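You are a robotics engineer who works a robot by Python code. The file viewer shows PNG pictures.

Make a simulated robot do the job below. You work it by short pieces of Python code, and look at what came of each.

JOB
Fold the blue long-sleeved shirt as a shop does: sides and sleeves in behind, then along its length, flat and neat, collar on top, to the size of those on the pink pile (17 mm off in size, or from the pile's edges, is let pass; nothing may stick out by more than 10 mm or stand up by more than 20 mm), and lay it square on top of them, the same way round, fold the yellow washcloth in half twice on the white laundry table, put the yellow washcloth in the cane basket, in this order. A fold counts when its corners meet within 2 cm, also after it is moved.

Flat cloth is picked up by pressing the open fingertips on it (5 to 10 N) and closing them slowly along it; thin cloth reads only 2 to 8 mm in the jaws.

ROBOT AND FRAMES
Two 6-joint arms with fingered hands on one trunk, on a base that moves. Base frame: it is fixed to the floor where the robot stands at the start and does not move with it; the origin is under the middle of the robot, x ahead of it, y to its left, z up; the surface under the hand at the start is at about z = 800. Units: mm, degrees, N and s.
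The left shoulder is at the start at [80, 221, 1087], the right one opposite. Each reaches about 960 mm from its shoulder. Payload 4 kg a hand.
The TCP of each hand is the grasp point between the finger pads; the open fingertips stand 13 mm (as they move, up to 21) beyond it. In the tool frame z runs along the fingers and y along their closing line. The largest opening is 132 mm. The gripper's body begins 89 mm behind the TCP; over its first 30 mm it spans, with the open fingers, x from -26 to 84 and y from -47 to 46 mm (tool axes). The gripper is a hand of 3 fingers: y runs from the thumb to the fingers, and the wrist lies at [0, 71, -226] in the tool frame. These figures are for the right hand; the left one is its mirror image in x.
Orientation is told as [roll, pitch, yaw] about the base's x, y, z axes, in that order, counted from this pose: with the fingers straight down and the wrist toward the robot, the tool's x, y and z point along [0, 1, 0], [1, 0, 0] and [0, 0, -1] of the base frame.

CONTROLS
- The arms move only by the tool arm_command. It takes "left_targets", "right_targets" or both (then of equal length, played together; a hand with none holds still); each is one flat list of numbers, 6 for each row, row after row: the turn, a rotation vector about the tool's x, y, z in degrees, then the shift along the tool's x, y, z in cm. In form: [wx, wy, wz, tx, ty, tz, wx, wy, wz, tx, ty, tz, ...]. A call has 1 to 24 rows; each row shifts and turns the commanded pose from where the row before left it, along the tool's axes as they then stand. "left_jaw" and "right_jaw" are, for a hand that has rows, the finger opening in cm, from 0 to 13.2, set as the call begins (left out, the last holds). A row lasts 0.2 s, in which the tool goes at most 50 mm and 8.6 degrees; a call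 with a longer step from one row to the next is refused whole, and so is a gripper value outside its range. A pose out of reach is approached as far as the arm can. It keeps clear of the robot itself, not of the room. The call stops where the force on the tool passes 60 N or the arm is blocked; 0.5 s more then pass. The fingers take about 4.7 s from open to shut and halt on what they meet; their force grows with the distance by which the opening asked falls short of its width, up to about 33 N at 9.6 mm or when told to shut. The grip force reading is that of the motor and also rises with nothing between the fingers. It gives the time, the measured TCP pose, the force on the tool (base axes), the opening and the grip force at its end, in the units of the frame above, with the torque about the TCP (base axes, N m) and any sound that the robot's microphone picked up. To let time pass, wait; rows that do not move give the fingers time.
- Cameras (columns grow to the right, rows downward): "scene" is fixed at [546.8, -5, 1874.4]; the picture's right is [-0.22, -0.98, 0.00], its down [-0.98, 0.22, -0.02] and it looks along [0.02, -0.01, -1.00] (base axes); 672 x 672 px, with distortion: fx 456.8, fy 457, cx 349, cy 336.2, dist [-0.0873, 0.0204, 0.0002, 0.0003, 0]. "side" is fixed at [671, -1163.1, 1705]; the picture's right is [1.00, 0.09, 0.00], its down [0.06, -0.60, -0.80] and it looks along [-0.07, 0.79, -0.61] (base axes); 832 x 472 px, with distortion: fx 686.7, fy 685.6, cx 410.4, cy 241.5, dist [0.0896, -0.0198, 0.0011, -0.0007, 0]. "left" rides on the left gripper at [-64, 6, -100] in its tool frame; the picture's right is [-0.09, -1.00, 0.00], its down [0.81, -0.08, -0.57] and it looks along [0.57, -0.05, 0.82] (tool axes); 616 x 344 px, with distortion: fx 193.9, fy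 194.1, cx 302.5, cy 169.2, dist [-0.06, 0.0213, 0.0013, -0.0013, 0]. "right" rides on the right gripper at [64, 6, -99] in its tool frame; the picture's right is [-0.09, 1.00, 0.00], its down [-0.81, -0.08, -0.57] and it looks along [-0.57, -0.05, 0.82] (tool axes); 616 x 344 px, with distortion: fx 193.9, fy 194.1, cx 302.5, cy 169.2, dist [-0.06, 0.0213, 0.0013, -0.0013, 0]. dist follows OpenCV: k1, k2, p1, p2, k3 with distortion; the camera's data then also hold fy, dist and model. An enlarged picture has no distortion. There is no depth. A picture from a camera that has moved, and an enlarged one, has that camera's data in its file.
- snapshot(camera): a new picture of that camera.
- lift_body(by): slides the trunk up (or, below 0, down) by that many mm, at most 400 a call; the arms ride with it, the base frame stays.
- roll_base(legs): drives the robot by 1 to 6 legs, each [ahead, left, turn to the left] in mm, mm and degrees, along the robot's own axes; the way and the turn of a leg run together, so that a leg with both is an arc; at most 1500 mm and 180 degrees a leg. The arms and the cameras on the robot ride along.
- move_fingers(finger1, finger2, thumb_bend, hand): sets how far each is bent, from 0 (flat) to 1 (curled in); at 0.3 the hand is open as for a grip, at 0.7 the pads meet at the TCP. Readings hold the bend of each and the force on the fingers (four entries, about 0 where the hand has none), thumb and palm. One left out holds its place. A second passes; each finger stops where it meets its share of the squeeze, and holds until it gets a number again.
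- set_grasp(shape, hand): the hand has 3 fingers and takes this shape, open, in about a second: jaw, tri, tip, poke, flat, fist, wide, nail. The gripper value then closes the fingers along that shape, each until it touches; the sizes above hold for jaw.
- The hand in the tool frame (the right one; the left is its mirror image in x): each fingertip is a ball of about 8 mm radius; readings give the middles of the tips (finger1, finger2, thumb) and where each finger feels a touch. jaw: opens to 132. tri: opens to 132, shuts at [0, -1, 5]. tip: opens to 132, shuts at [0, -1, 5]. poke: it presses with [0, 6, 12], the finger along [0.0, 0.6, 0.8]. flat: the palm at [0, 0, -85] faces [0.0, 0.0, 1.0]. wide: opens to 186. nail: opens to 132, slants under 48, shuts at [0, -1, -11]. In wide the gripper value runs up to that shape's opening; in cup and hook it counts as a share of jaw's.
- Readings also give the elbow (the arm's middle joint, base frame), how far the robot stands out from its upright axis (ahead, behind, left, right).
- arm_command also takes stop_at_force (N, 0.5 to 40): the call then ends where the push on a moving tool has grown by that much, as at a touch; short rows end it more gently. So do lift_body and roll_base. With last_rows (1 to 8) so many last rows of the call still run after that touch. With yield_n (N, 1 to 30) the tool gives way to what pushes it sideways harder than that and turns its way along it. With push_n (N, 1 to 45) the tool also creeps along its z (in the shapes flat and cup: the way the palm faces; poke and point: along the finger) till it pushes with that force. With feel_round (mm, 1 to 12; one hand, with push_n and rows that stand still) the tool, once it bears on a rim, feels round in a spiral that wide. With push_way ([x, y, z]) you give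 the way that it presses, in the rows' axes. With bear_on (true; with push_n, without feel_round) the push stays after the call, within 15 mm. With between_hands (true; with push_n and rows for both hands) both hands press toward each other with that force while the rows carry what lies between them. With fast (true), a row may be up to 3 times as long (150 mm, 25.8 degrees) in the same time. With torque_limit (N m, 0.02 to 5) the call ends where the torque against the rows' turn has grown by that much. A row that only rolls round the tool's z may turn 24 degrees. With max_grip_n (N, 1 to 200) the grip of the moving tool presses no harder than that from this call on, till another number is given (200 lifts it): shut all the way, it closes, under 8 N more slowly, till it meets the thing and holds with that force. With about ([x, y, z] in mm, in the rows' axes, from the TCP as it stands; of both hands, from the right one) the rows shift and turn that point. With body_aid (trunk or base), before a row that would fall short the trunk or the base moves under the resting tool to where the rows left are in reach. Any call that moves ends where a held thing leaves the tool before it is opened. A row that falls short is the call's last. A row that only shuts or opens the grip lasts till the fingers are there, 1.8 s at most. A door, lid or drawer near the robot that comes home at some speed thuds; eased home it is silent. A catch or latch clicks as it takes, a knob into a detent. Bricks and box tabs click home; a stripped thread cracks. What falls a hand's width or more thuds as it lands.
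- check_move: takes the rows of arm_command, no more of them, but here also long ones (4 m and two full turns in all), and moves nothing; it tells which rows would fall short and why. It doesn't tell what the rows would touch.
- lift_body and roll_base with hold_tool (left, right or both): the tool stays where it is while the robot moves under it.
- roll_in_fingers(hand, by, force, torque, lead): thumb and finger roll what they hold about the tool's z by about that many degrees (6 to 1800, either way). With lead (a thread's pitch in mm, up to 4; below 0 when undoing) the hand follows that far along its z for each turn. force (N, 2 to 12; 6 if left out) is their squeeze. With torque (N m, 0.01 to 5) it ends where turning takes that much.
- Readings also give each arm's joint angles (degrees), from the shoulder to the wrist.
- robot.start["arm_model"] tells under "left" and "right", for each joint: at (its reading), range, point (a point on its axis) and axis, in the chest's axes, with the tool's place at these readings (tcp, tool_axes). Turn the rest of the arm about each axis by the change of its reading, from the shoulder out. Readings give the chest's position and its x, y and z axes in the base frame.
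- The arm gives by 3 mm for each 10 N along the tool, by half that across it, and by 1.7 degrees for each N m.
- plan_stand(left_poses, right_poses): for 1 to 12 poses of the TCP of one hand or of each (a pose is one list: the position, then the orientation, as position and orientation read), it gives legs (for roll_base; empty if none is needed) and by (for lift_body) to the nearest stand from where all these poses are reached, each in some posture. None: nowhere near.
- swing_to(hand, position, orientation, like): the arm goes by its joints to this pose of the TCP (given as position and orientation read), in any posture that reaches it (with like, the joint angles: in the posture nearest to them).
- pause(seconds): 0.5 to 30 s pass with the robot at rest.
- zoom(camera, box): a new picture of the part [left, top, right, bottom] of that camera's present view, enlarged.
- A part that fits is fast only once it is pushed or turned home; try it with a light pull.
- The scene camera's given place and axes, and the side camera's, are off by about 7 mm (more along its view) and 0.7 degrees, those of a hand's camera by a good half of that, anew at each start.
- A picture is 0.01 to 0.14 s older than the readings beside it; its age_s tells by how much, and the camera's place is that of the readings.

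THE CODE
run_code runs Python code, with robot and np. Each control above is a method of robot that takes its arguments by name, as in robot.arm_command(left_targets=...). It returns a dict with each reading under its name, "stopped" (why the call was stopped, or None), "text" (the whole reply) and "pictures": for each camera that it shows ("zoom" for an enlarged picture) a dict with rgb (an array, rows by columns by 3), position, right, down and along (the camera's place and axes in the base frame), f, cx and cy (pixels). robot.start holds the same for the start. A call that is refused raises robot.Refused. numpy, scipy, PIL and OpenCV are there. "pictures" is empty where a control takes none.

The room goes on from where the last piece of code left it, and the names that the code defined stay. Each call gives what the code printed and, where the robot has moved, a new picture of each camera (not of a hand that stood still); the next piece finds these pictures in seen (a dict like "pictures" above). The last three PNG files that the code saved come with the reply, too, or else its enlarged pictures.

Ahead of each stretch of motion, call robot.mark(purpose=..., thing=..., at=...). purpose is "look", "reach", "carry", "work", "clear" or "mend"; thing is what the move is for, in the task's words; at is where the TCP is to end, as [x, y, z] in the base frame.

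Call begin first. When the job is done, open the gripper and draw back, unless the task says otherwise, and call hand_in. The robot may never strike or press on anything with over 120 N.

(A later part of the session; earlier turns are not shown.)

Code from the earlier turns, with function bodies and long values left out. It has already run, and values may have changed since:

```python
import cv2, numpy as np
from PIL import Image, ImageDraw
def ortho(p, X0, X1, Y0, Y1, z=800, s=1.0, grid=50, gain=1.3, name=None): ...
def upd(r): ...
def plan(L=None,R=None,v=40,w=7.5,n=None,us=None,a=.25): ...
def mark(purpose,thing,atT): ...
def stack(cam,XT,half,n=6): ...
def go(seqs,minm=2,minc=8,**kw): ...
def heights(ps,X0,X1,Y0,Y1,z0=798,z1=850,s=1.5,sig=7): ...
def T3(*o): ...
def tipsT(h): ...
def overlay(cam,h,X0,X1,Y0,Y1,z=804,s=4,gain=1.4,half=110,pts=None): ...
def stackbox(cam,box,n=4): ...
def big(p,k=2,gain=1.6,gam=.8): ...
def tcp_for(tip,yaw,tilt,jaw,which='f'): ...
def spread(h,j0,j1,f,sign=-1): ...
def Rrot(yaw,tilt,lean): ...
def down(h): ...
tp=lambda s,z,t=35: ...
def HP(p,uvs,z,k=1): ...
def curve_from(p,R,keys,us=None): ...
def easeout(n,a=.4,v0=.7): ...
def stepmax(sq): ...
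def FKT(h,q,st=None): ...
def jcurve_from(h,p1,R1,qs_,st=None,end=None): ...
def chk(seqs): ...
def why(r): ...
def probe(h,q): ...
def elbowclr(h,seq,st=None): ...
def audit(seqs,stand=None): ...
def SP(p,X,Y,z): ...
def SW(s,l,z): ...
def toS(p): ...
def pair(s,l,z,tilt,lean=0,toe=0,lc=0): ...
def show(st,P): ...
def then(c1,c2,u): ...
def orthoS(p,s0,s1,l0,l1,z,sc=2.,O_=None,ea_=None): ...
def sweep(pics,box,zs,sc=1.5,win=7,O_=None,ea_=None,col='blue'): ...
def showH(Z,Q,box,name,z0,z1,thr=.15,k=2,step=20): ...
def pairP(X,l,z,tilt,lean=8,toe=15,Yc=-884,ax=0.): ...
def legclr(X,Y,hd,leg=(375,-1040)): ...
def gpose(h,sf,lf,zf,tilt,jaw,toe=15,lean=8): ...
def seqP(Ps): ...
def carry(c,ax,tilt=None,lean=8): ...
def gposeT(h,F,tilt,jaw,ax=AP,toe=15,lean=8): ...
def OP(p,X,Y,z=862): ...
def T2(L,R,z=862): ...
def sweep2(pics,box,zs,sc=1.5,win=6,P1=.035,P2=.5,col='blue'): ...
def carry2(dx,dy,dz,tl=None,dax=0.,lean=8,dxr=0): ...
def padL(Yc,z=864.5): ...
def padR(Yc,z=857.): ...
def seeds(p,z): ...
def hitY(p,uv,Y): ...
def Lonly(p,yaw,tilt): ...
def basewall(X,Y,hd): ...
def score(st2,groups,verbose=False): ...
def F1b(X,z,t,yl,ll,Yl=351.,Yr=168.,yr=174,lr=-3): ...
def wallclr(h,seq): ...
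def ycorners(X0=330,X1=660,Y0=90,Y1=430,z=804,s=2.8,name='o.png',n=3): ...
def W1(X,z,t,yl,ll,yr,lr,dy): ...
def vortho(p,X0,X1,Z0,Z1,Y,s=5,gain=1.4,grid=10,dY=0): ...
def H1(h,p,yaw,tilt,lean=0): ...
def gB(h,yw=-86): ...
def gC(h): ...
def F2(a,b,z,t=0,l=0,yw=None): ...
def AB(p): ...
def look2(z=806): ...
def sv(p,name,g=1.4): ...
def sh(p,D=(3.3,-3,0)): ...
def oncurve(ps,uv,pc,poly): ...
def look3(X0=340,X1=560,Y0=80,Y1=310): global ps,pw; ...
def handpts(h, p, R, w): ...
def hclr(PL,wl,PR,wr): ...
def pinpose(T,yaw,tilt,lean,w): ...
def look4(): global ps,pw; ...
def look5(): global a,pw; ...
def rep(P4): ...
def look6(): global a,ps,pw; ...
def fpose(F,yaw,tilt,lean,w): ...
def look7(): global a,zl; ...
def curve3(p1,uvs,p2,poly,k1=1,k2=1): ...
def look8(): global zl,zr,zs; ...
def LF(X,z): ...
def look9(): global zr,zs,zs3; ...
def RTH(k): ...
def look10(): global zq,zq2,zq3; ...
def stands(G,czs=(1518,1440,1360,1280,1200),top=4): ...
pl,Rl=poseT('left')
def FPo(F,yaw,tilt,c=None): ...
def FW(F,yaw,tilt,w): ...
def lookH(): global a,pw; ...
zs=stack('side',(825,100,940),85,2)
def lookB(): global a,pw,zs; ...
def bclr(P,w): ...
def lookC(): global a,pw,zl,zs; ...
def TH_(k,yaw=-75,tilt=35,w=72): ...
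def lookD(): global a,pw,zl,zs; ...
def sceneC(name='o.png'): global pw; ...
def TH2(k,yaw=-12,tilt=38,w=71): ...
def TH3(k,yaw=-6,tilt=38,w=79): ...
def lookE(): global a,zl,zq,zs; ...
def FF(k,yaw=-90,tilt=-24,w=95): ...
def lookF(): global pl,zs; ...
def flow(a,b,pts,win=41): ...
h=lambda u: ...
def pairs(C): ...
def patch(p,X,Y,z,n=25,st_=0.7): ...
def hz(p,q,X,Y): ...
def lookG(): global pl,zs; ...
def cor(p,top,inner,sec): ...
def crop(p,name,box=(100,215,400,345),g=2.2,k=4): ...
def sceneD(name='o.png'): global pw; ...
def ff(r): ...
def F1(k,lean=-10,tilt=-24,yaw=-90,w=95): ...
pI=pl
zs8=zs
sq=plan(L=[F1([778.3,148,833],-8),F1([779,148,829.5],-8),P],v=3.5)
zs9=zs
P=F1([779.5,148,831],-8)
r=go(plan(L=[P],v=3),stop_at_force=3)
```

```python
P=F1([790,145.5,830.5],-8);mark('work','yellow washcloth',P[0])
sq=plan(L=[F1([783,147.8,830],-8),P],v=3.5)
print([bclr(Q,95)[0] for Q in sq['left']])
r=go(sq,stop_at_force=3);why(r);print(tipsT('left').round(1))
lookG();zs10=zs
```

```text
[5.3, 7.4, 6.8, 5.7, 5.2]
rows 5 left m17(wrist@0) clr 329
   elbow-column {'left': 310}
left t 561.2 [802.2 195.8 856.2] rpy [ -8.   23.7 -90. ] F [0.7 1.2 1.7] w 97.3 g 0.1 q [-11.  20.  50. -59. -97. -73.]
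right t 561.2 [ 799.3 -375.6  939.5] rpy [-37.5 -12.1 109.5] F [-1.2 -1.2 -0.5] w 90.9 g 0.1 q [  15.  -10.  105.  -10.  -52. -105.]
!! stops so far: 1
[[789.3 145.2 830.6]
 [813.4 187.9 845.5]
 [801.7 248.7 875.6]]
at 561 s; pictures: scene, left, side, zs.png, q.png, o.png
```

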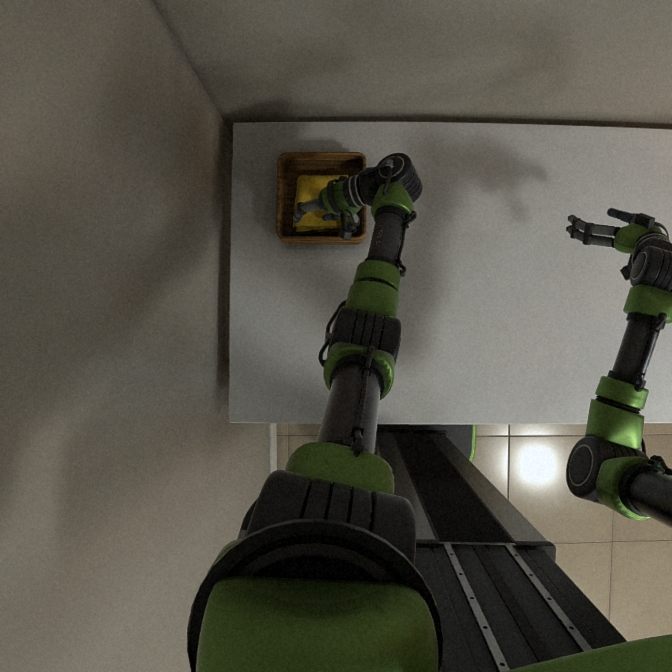

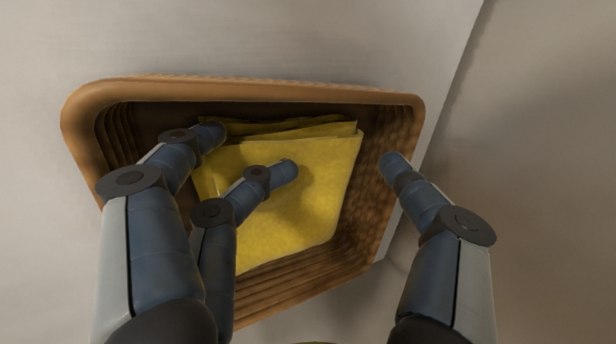

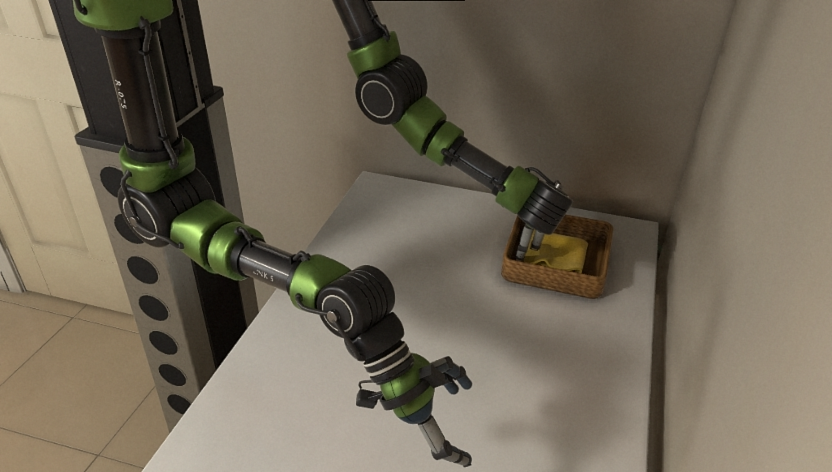

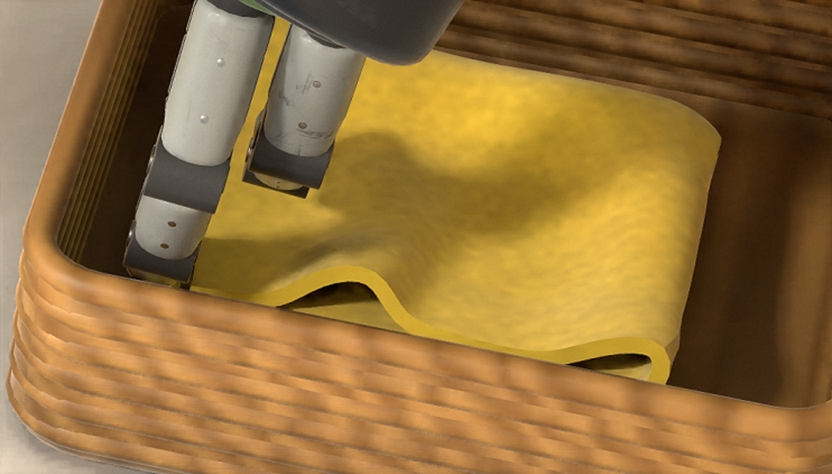

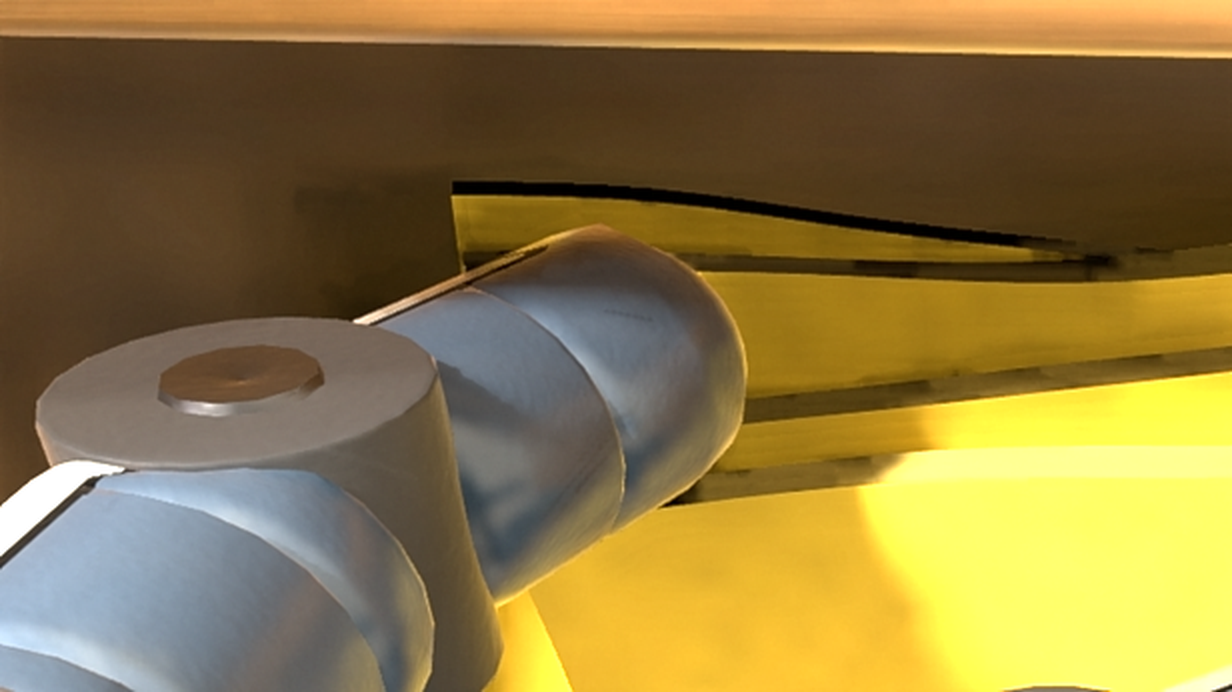

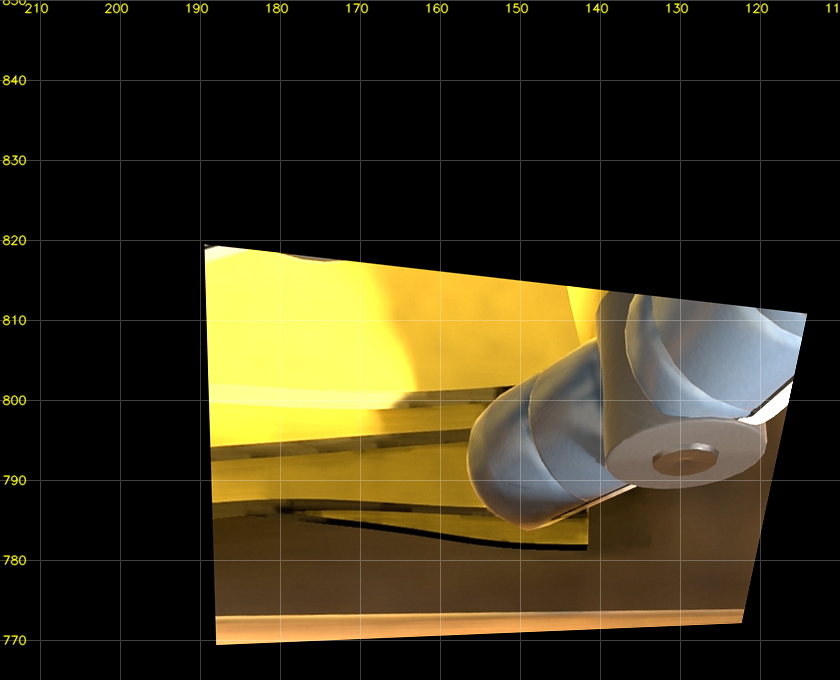

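```python
P=F1([812,165,868],0);mark('clear','yellow washcloth',P[0])
sq={'left':[F1([787,145.7,830.7],-8),F1([783.5,146.5,831.5],-8),F1([781,147.5,834],-8),F1([781,149,842],-8),F1([785,152,853],-7),F1([796,158,863],-4),F1([807,163,867],-1.5),P]}
print([bclr(Q,95)[0] for Q in sq['left']])
r=go(sq);why(r);print(tipsT('left').round(1))
lookG();zs11=zs
pJ=stack('left',(792,140,820),36,6);Image.fromarray(np.clip(pJ['rgb']*2.3,0,255).astype(np.uint8)).resize((1232,692),Image.LANCZOS).save('q.png')
```

```text
[5.4, 6.3, 5.3, 5.3, 9.3, 20.3, 31.7, 36.7]
rows 8 left m16(wrist@4) clr 329
   elbow-column {'left': 292}
left t 563.4 [824.2 214.4 895.3] rpy [  0.2  24.1 -89.9] F [1.2 0.6 2.3] w 97.3 g 0.1 q [ -9.  15.  66. -63. -94. -77.]
right t 563.4 [ 799.3 -375.6  939.6] rpy [-37.5 -12.1 109.5] F [-1.4 -1.2 -0.6] w 90.9 g 0.0 q [  15.  -10.  105.  -10.  -52. -105.]
!! stops so far: 1
[[812.  164.7 867.7]
 [836.3 205.9 886.1]
 [824.1 267.2 915. ]]
at 563 s; pictures: scene, left, side, zs.png, o.png, q.png
```

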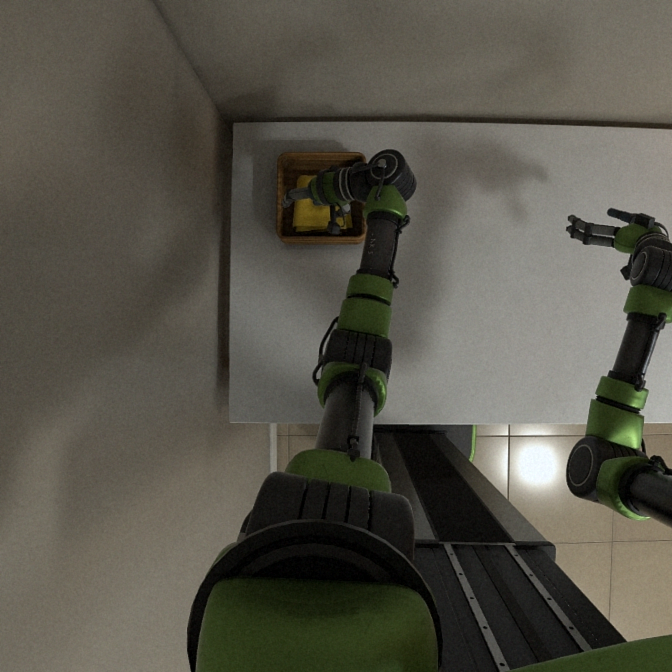

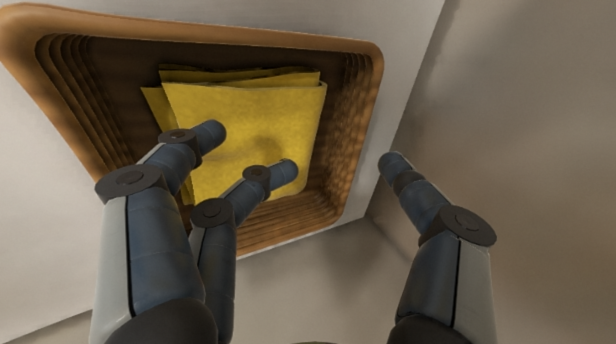

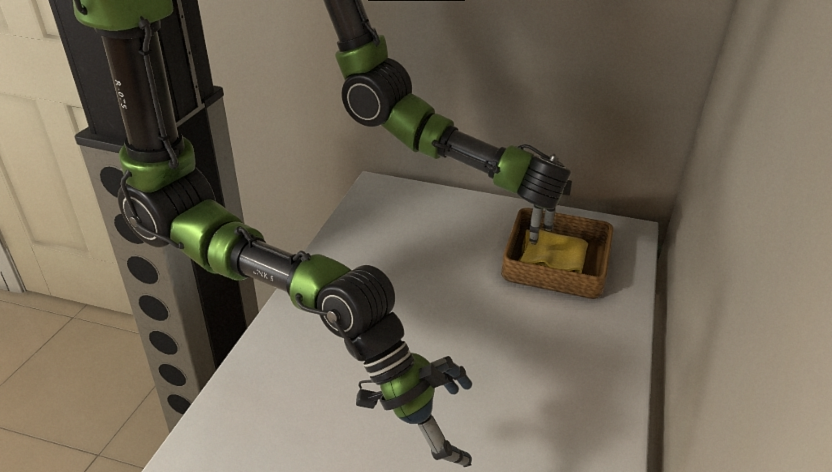

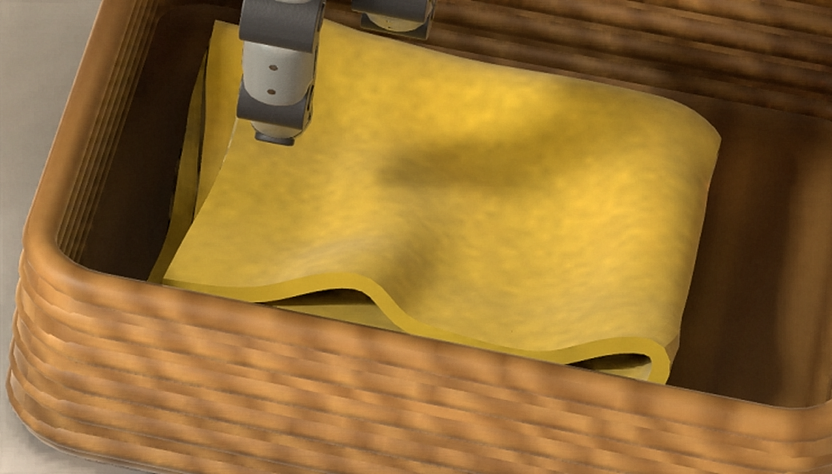

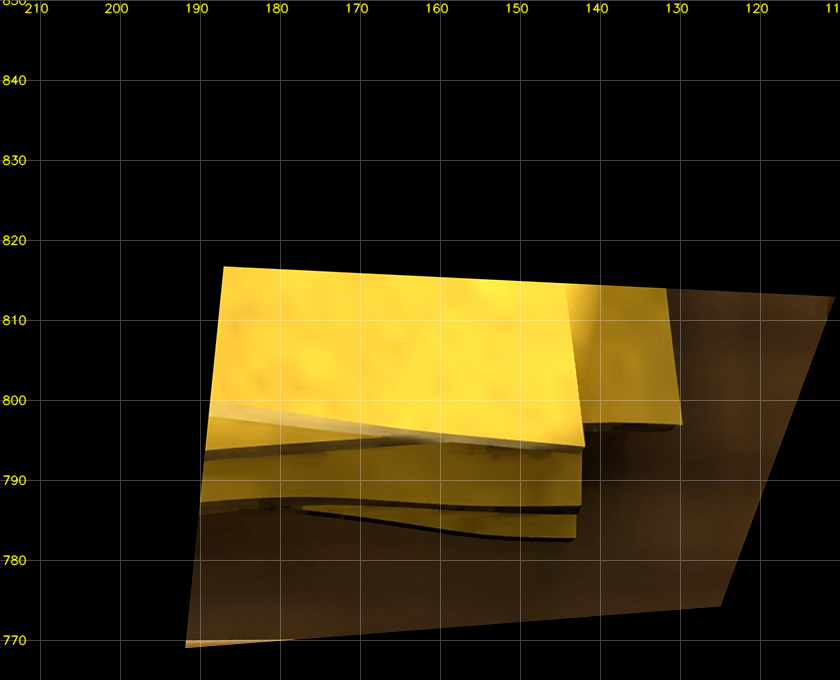

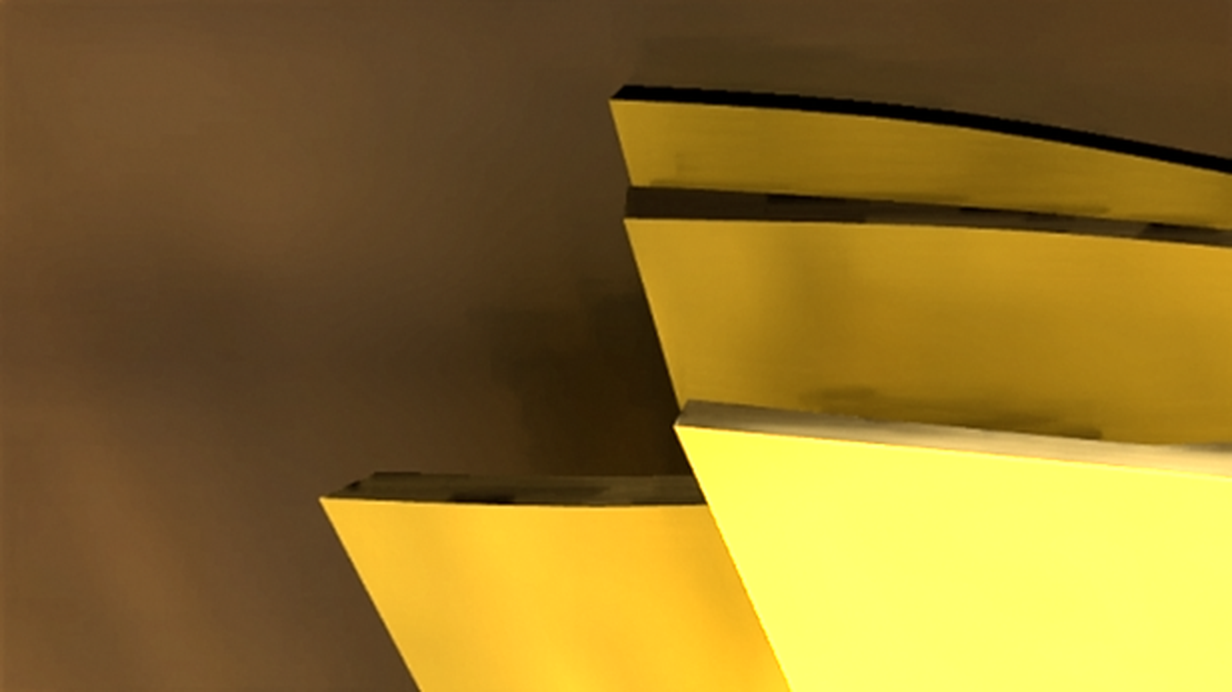

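```python
P=FF([820,226,892]);mark('clear','yellow washcloth',P[0])
sq=plan(L=[P],v=14)
print([bclr(Q,95)[0] for Q in sq['left']])
r=go(sq,lj=95);why(r);print(tipsT('left').round(1))
pK=stack('left',(792,140,820),36,6);Image.fromarray(np.clip(pK['rgb']*2.3,0,255).astype(np.uint8)).resize((1232,692),Image.LANCZOS).save('q.png')
pK2=stack('left',(830,205,822),120,3);_=ortho(pK2,770,930,110,285,z=826,s=4.5,grid=10,gain=1.7,name='o.png')
```

```text
[36.7, 36.8, 37.3, 38.3, 39.7, 41.2, 41.8]
rows 7 left m21(wrist@0) clr 332
   elbow-column {'left': 283}
left t 565.5 [819.9 275.2 919.1] rpy [  0.  24. -90.] F [1.3 0.5 1.8] w 95.4 g 0.0 q [ -1.  12.  74. -64. -90. -85.]
right t 565.5 [ 799.4 -375.5  939.5] rpy [-37.5 -12.1 109.5] F [-1.3 -1.2 -0.7] w 90.9 g 0.0 q [  15.  -10.  105.  -10.  -52. -105.]
!! stops so far: 1
[[807.3 227.1 892.2]
 [832.1 227.2 892.2]
 [819.7 329.  938.9]]
at 565 s; pictures: scene, left, side, q.png, o.png
```

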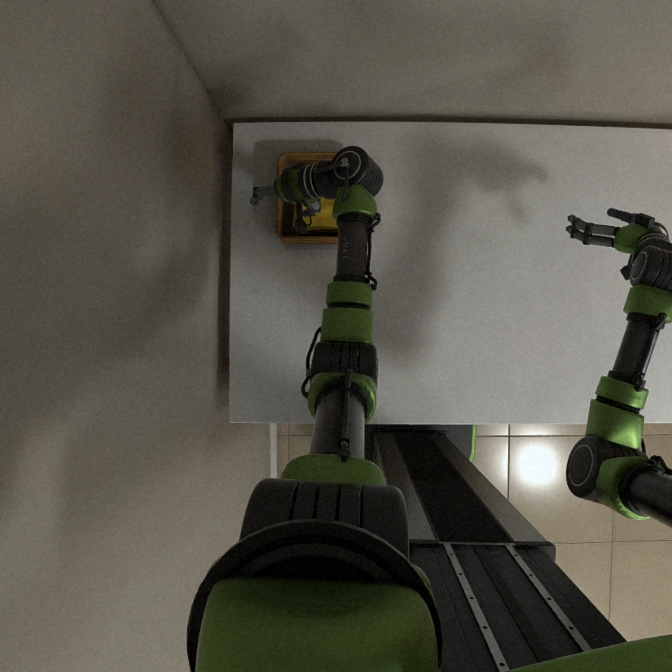

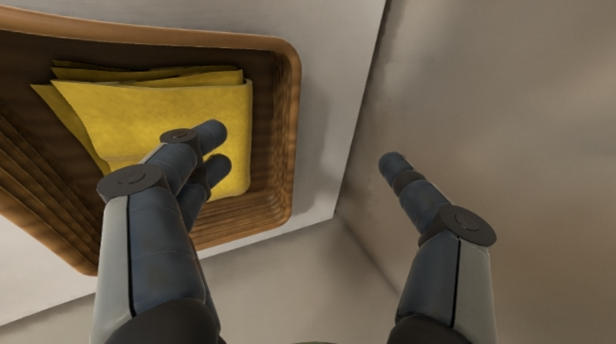

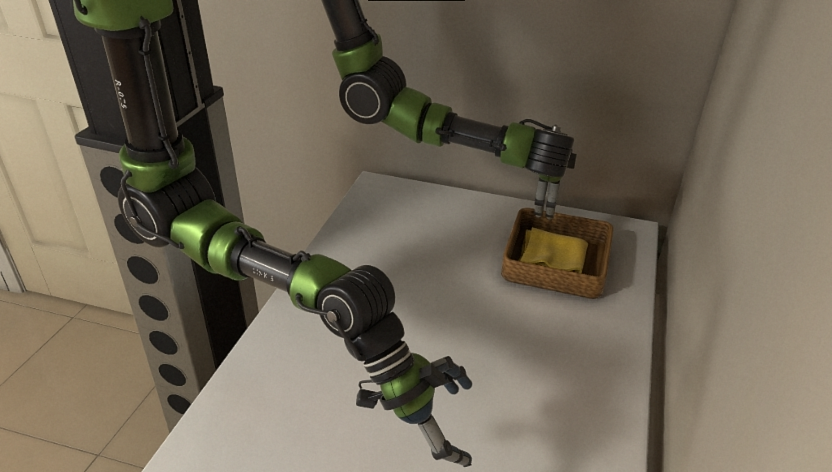

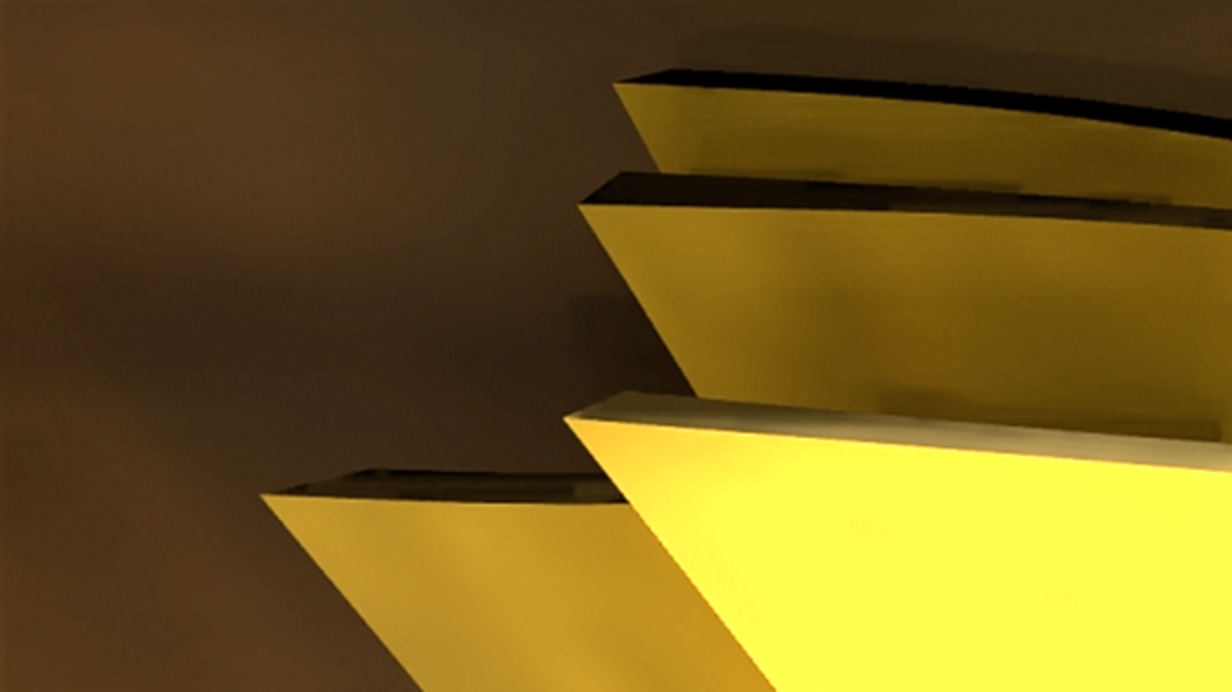

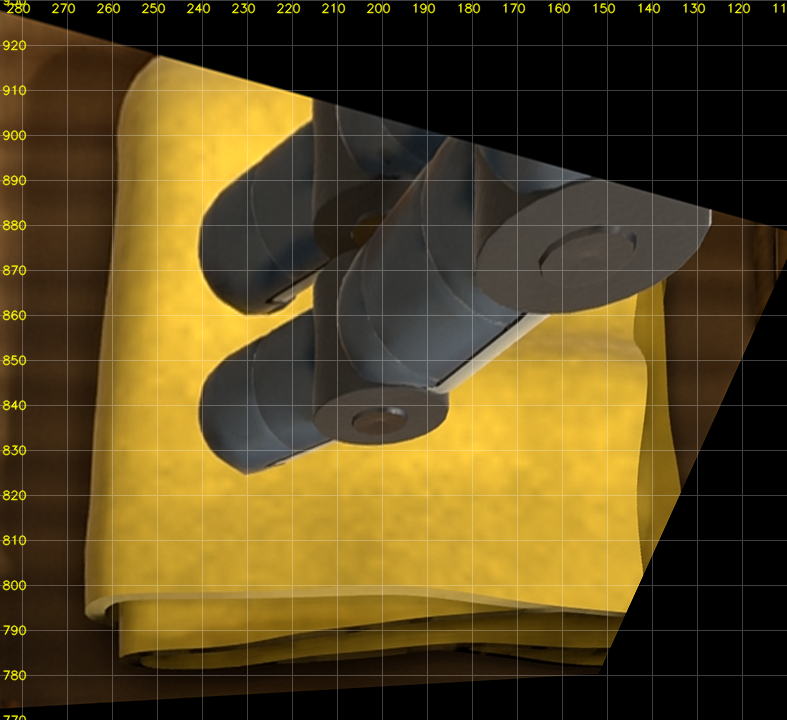

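```python
obs={'bottom':(((609,99),(612,83)),((624,86),(672,69))),'2nd':(((624,218),(578,204)),((628,186),(622,172))),'inner':(((319,497),(260,494)),((376,473),(370,469))),'top':(((674,425),(564,417)),((688,401),(625,393)))}
C4={}
for k,(u,l) in obs.items():
    a_=T3((pJ,h(u[0])),(pK,h(u[1])));b_=T3((pJ,h(l[0])),(pK,h(l[1])));C4[k]=(a_[0]+b_[0])/2;print(k,a_,b_,C4[k])
pairs(C4)
```

```text
bottom (array([784.3, 141.1, 812.1]), np.float64(0.1)) (array([784.3, 141. , 807.6]), np.float64(0.2)) [784.3 141.1 809.9]
2nd (array([787.4, 141.6, 819.4]), np.float64(0.1)) (array([786.9, 141.3, 815.2]), np.float64(0.1)) [787.1 141.4 817.3]
inner (array([797.5, 128.9, 820.9]), np.float64(0.1)) (array([797.5, 130. , 816.6]), np.float64(0.1)) [797.5 129.4 818.8]
top (array([792.8, 143. , 830.1]), np.float64(0.1)) (array([792.8, 143. , 826. ]), np.float64(0.1)) [792.8 143.  828. ]
bottom 2nd [-2.9 -0.4 -7.4] plan 2.9 3D 8.0
bottom inner [-13.2  11.6  -8.9] plan 17.6 3D 19.7
bottom top [ -8.5  -1.9 -18.2] plan 8.7 3D 20.2
2nd inner [-10.4  12.   -1.5] plan 15.8 3D 15.9
2nd top [ -5.6  -1.6 -10.8] plan 5.9 3D 12.2
inner top [  4.7 -13.6  -9.3] plan 14.3 3D 17.1
at 565 s; pictures: none, as the robot has not moved
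```

```python
zs12=stack('side',(850,185,828),50,6)
P=FF([815.5,249,834]);mark('work','yellow washcloth',P[0])
sq=plan(L=[FF([816,244,868]),FF([816,245,848]),FF([816,245.3,834.3])],v=12)
sq['left']=list(sq['left'])+[FF([816,245.5,834]),FF([815.7,247.3,834]),P]
print([bclr(Q,95)[0] for Q in sq['left']])
r=go(sq,stop_at_force=5);why(r);print(tipsT('left').round(1))
lookF();zs13=zs
Image.fromarray(np.vstack([crop(zs12,None,box=(120,235,420,335)),crop(zs13,None,box=(120,235,420,335))])).save('c.png')
```

```text
[40.2, 35.8, 30.8, 28.2, 27.5, 26.6, 22.0, 19.3, 19.0, 19.0, 19.0]
rows 11 left m25(wrist@0) clr 337
   elbow-column {'left': 283}
left t 569.1 [815.5 297.  861.9] rpy [  0.1  24.  -90. ] F [1.3 0.6 1.6] w 95.7 g 0.0 q [  1.  14.  61. -65. -83. -77.]
right t 569.1 [ 799.2 -375.4  939.5] rpy [-37.5 -12.1 109.5] F [-1.5 -1.4 -0.8] w 90.9 g 0.1 q [  15.  -10.  105.  -10.  -52. -105.]
!! stops so far: 1
[[802.9 248.9 835. ]
 [827.7 248.9 835.1]
 [815.3 350.8 881.7]]
at 569 s; pictures: scene, left, side, zs.png, l.png, c.png
```

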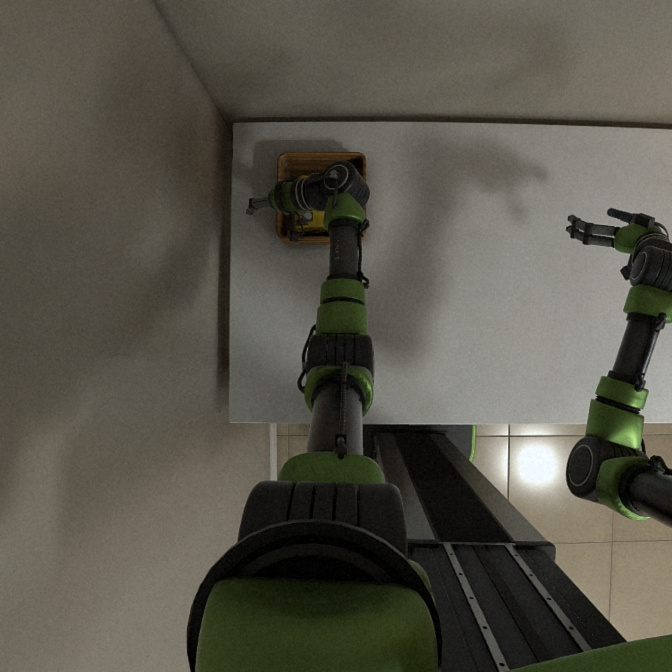

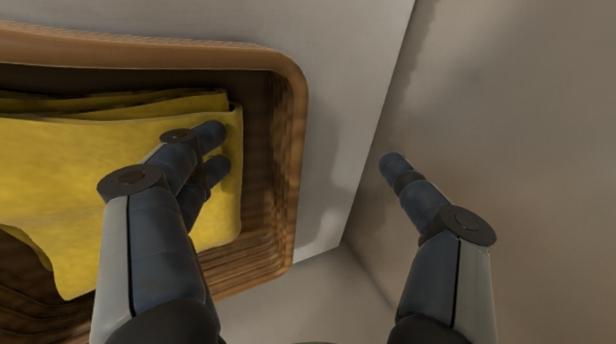

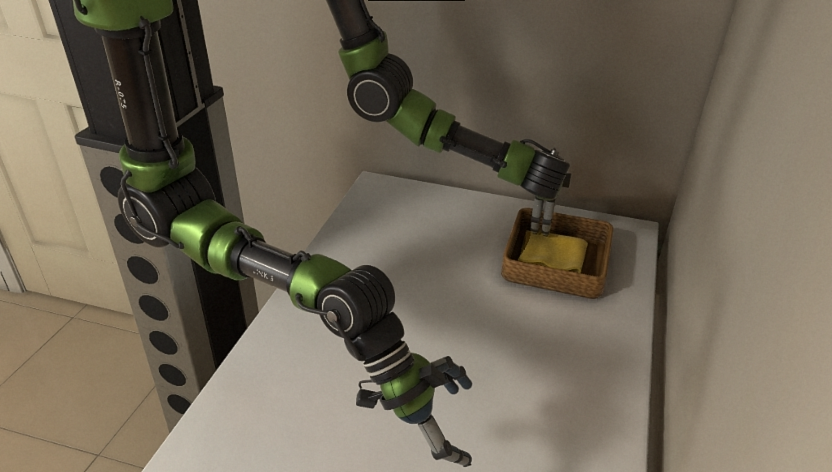

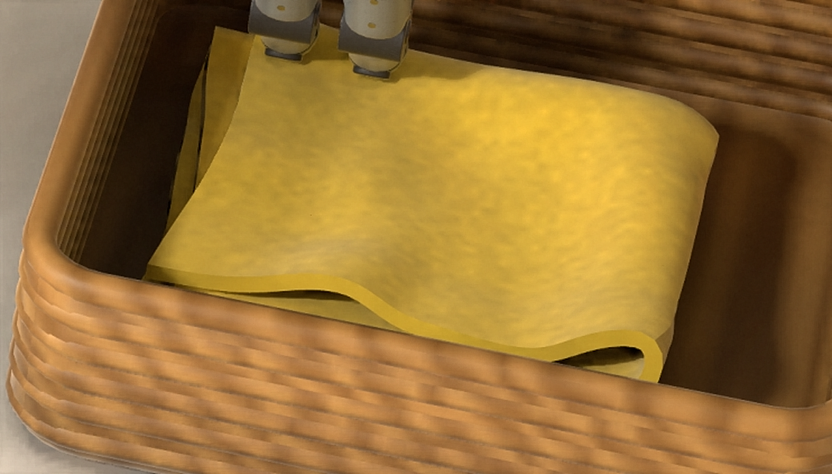

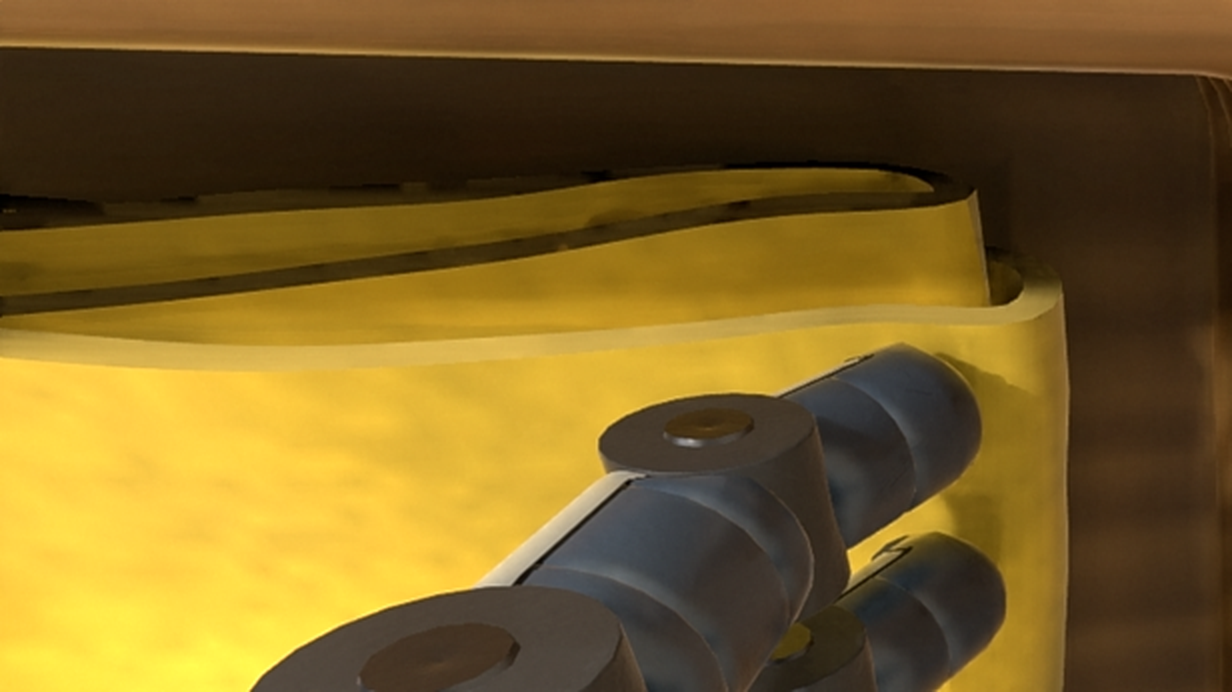

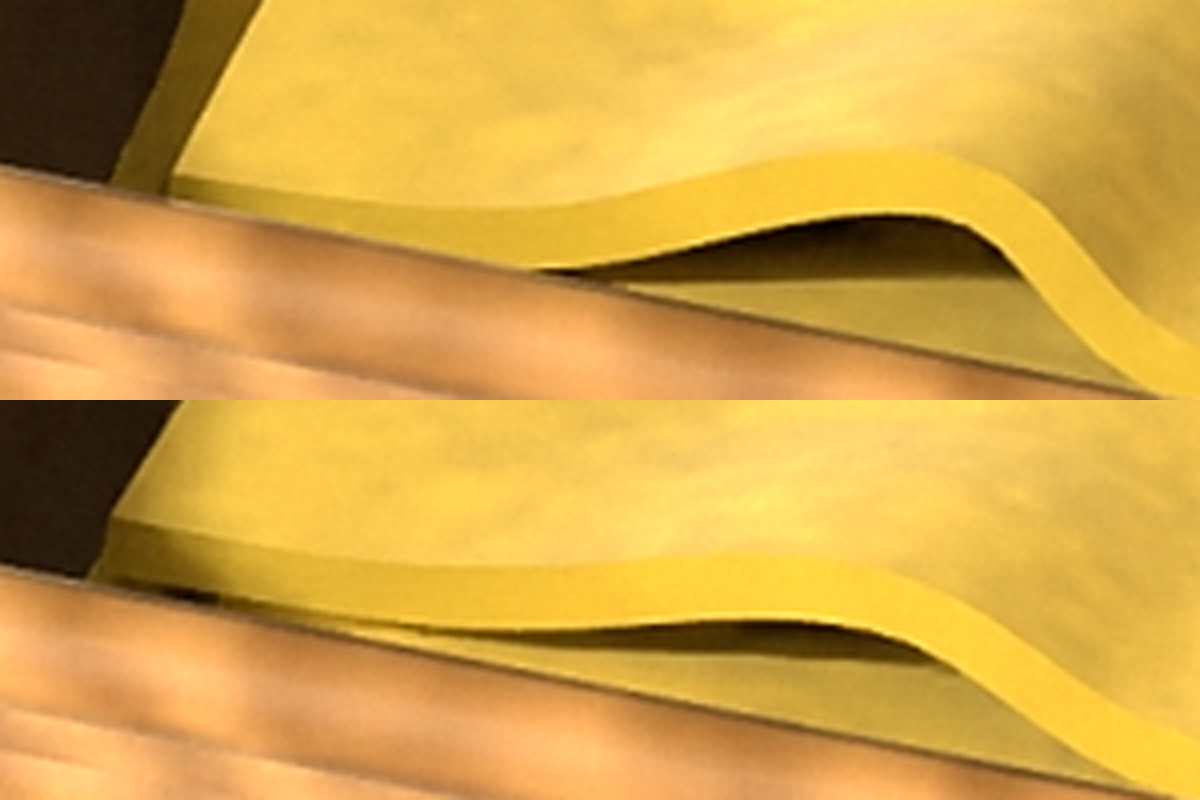

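```python
P=FF([820,226,892]);mark('clear','yellow washcloth',P[0])
sq=plan(L=[FF([815.5,249,846]),FF([816,247,863]),P],v=12)
r=go(sq);why(r)
pL=stack('left',(792,140,820),36,6);Image.fromarray(np.clip(pL['rgb']*2.3,0,255).astype(np.uint8)).resize((1232,692),Image.LANCZOS).save('q.png')
```

```text
rows 8 left m25(wrist@7) clr 337
   elbow-column {'left': 283}
left t 571.3 [820.1 275.2 918.3] rpy [  0.  24. -90.] F [1.2 0.8 1.7] w 95.7 g 0.1 q [ -1.  12.  73. -64. -90. -85.]
right t 571.3 [ 799.3 -375.4  939.5] rpy [-37.5 -12.1 109.5] F [-1.4 -1.2 -0.7] w 90.9 g 0.1 q [  15.  -10.  105.  -10.  -52. -105.]
!! stops so far: 1
at 571 s; pictures: scene, left, side, q.png
```

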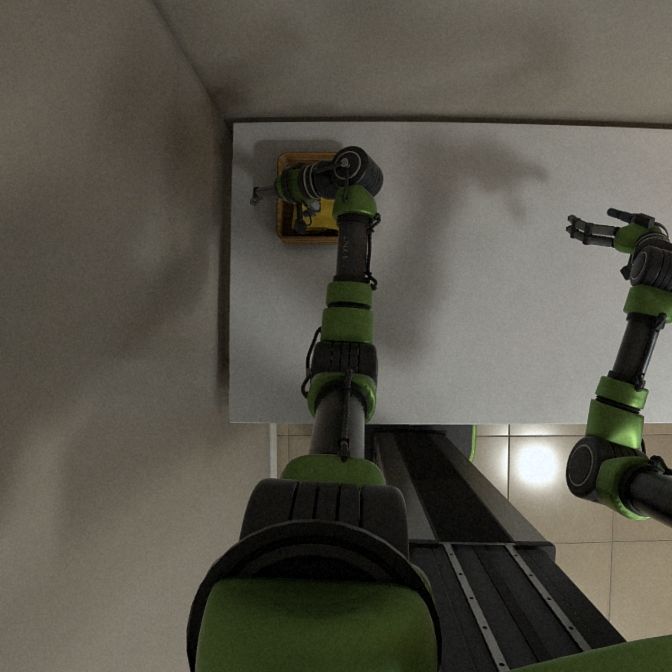

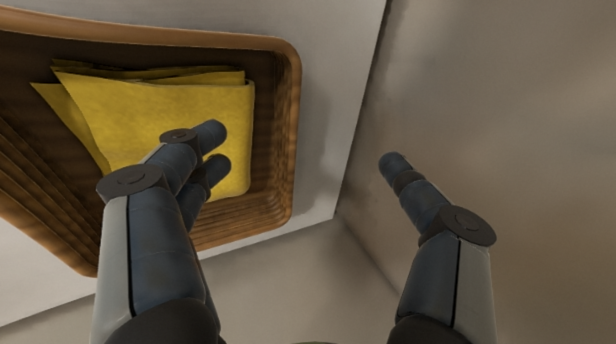

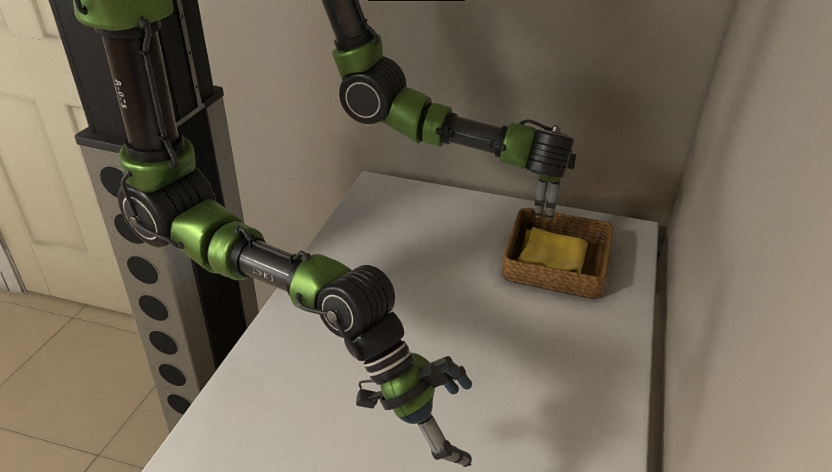

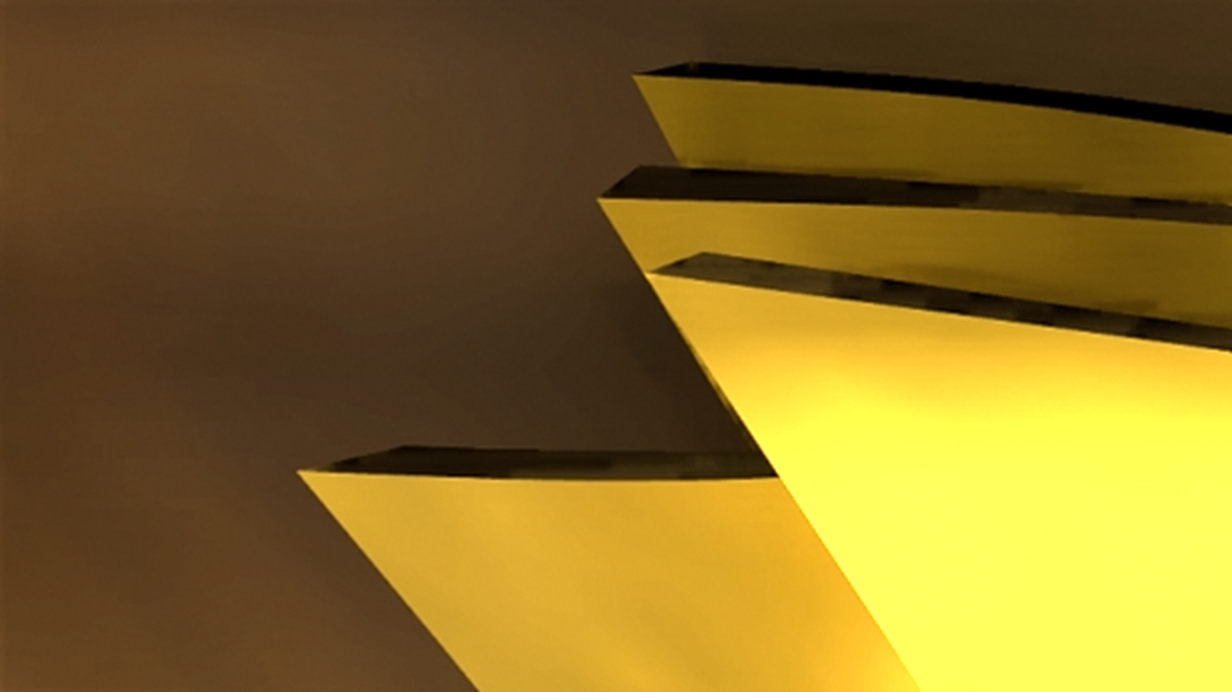

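```python
for k,uv,z in (('bottom',(632,74),812.1),('2nd',(596,197),819.4),('inner',(297,470),820.9),('top',(645,274),830.1)): print(k,HP(pL,[uv],z,2))
mark('reach','yellow washcloth',F1([778.3,149,832],-8)[0])
r=upd(robot.move_fingers(finger2=0.68,hand='left'))
sq=plan(L=[F1([792,172,872],-3),F1([780.5,151,852],-7),F1([778.7,149,840],-8)],v=16)
print([bclr(Q,95)[0] for Q in sq['left']])
r=go(sq);why(r);print(tipsT('left').round(1))
zs14=stack('side',(850,185,828),50,6);crop(zs14,'c.png',box=(80,215,380,335))
```

```text
bottom [[783.5 141.7 812.1]]
2nd [[786.8 142.1 819.4]]
inner [[796.5 130.  820.9]]
top [[787.6 147.2 830.1]]
[40.8, 37.8, 32.1, 25.4, 18.3, 10.3, 5.0, 3.3, 3.0]
rows 9 left m16(wrist@6) clr 329
   elbow-column {'left': 283}
left t 574.9 [791.7 199.  866. ] rpy [ -8.3  23.7 -90.1] F [1.5 0.5 2.1] w 97.3 g 0.1 q [-10.  18.  57. -60. -99. -76.]
right t 574.9 [ 799.3 -375.5  939.6] rpy [-37.5 -12.1 109.5] F [-1.4 -1.3 -0.8] w 90.9 g 0.0 q [  15.  -10.  105.  -10.  -52. -105.]
!! stops so far: 1
[[778.4 150.  841.1]
 [803.4 191.6 855. ]
 [791.  252.9 885.6]]
at 575 s; pictures: scene, left, side, c.png
```

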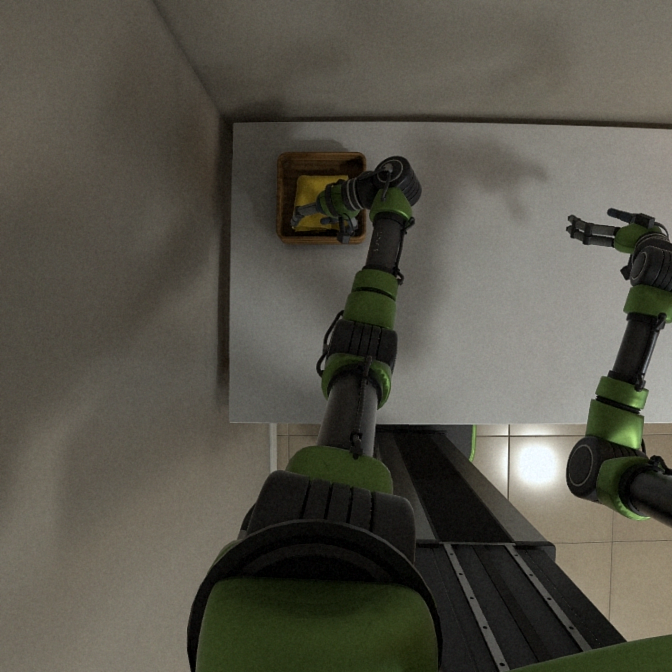

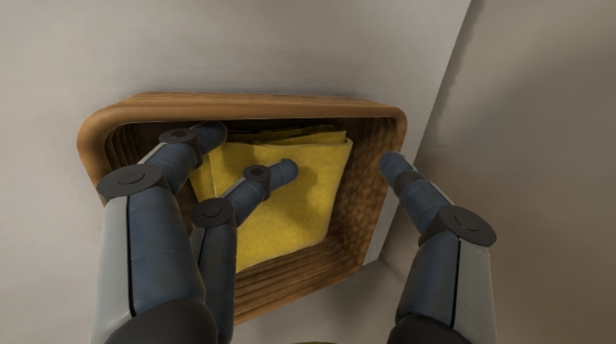

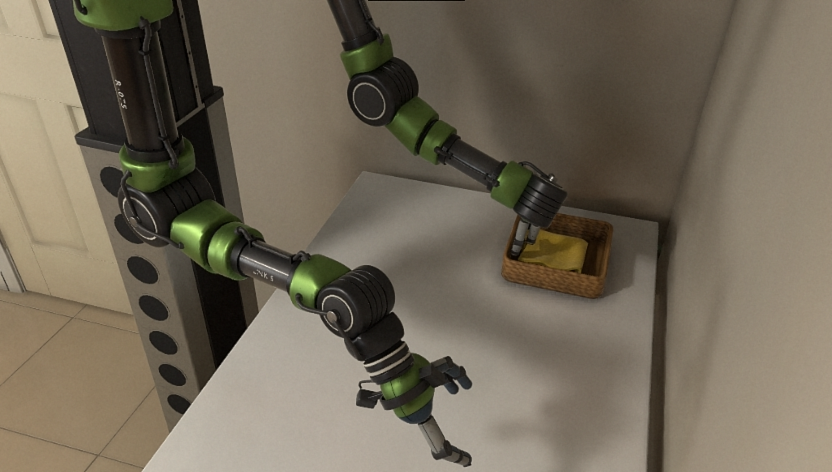

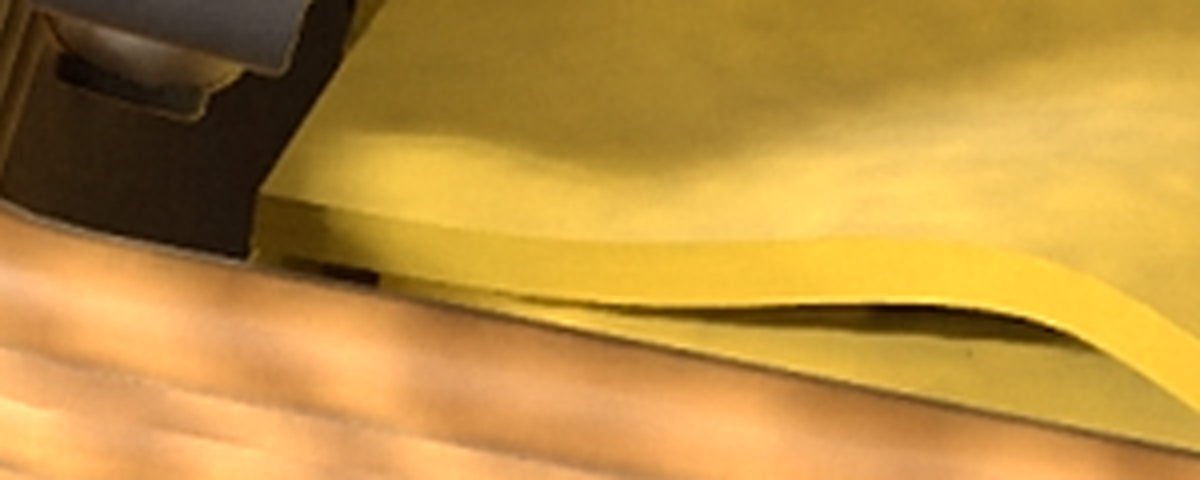

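```python
P=F1([785,144,828.8],-8);mark('work','yellow washcloth',P[0])
sq=plan(L=[F1([778.3,148.5,833],-8),F1([779,148.3,828.8],-8),P],v=3.5)
sq['left']=list(sq['left'])+[P,F1([783,144.3,829.2],-8),F1([780.5,144.6,830.5],-8),F1([779,145.5,834],-8),F1([779,147,839],-8)]
print([bclr(Q,95)[0] for Q in sq['left']])
r=go(sq,stop_at_force=3);why(r);print(tipsT('left').round(1))
zs15=stack('side',(850,185,828),50,6)
Image.fromarray(np.vstack([crop(z_,None,box=(110,235,410,335)) for z_ in (zs14,zs15,zs12)])).save('c.png')
```

```text
[2.9, 2.7, 2.6, 2.6, 3.1, 4.3, 5.7, 4.1, 3.6, 3.6, 3.9, 4.3, 3.3, 3.3]
rows 14 left m16(wrist@13) clr 329
   elbow-column {'left': 304}
left t 578.2 [791.6 197.6 864.7] rpy [ -7.8  24.2 -89.8] F [1.4 0.7 1.8] w 97.3 g 0.0 q [-11.  18.  56. -60. -99. -75.]
right t 578.2 [ 799.3 -375.5  939.5] rpy [-37.5 -12.1 109.5] F [-1.4 -1.5 -0.8] w 90.9 g 0.0 q [  15.  -10.  105.  -10.  -52. -105.]
!! stops so far: 1
[[778.6 148.8 839.2]
 [803.4 190.3 853.8]
 [790.7 251.3 884.7]]
at 578 s; pictures: scene, side, c.png
```

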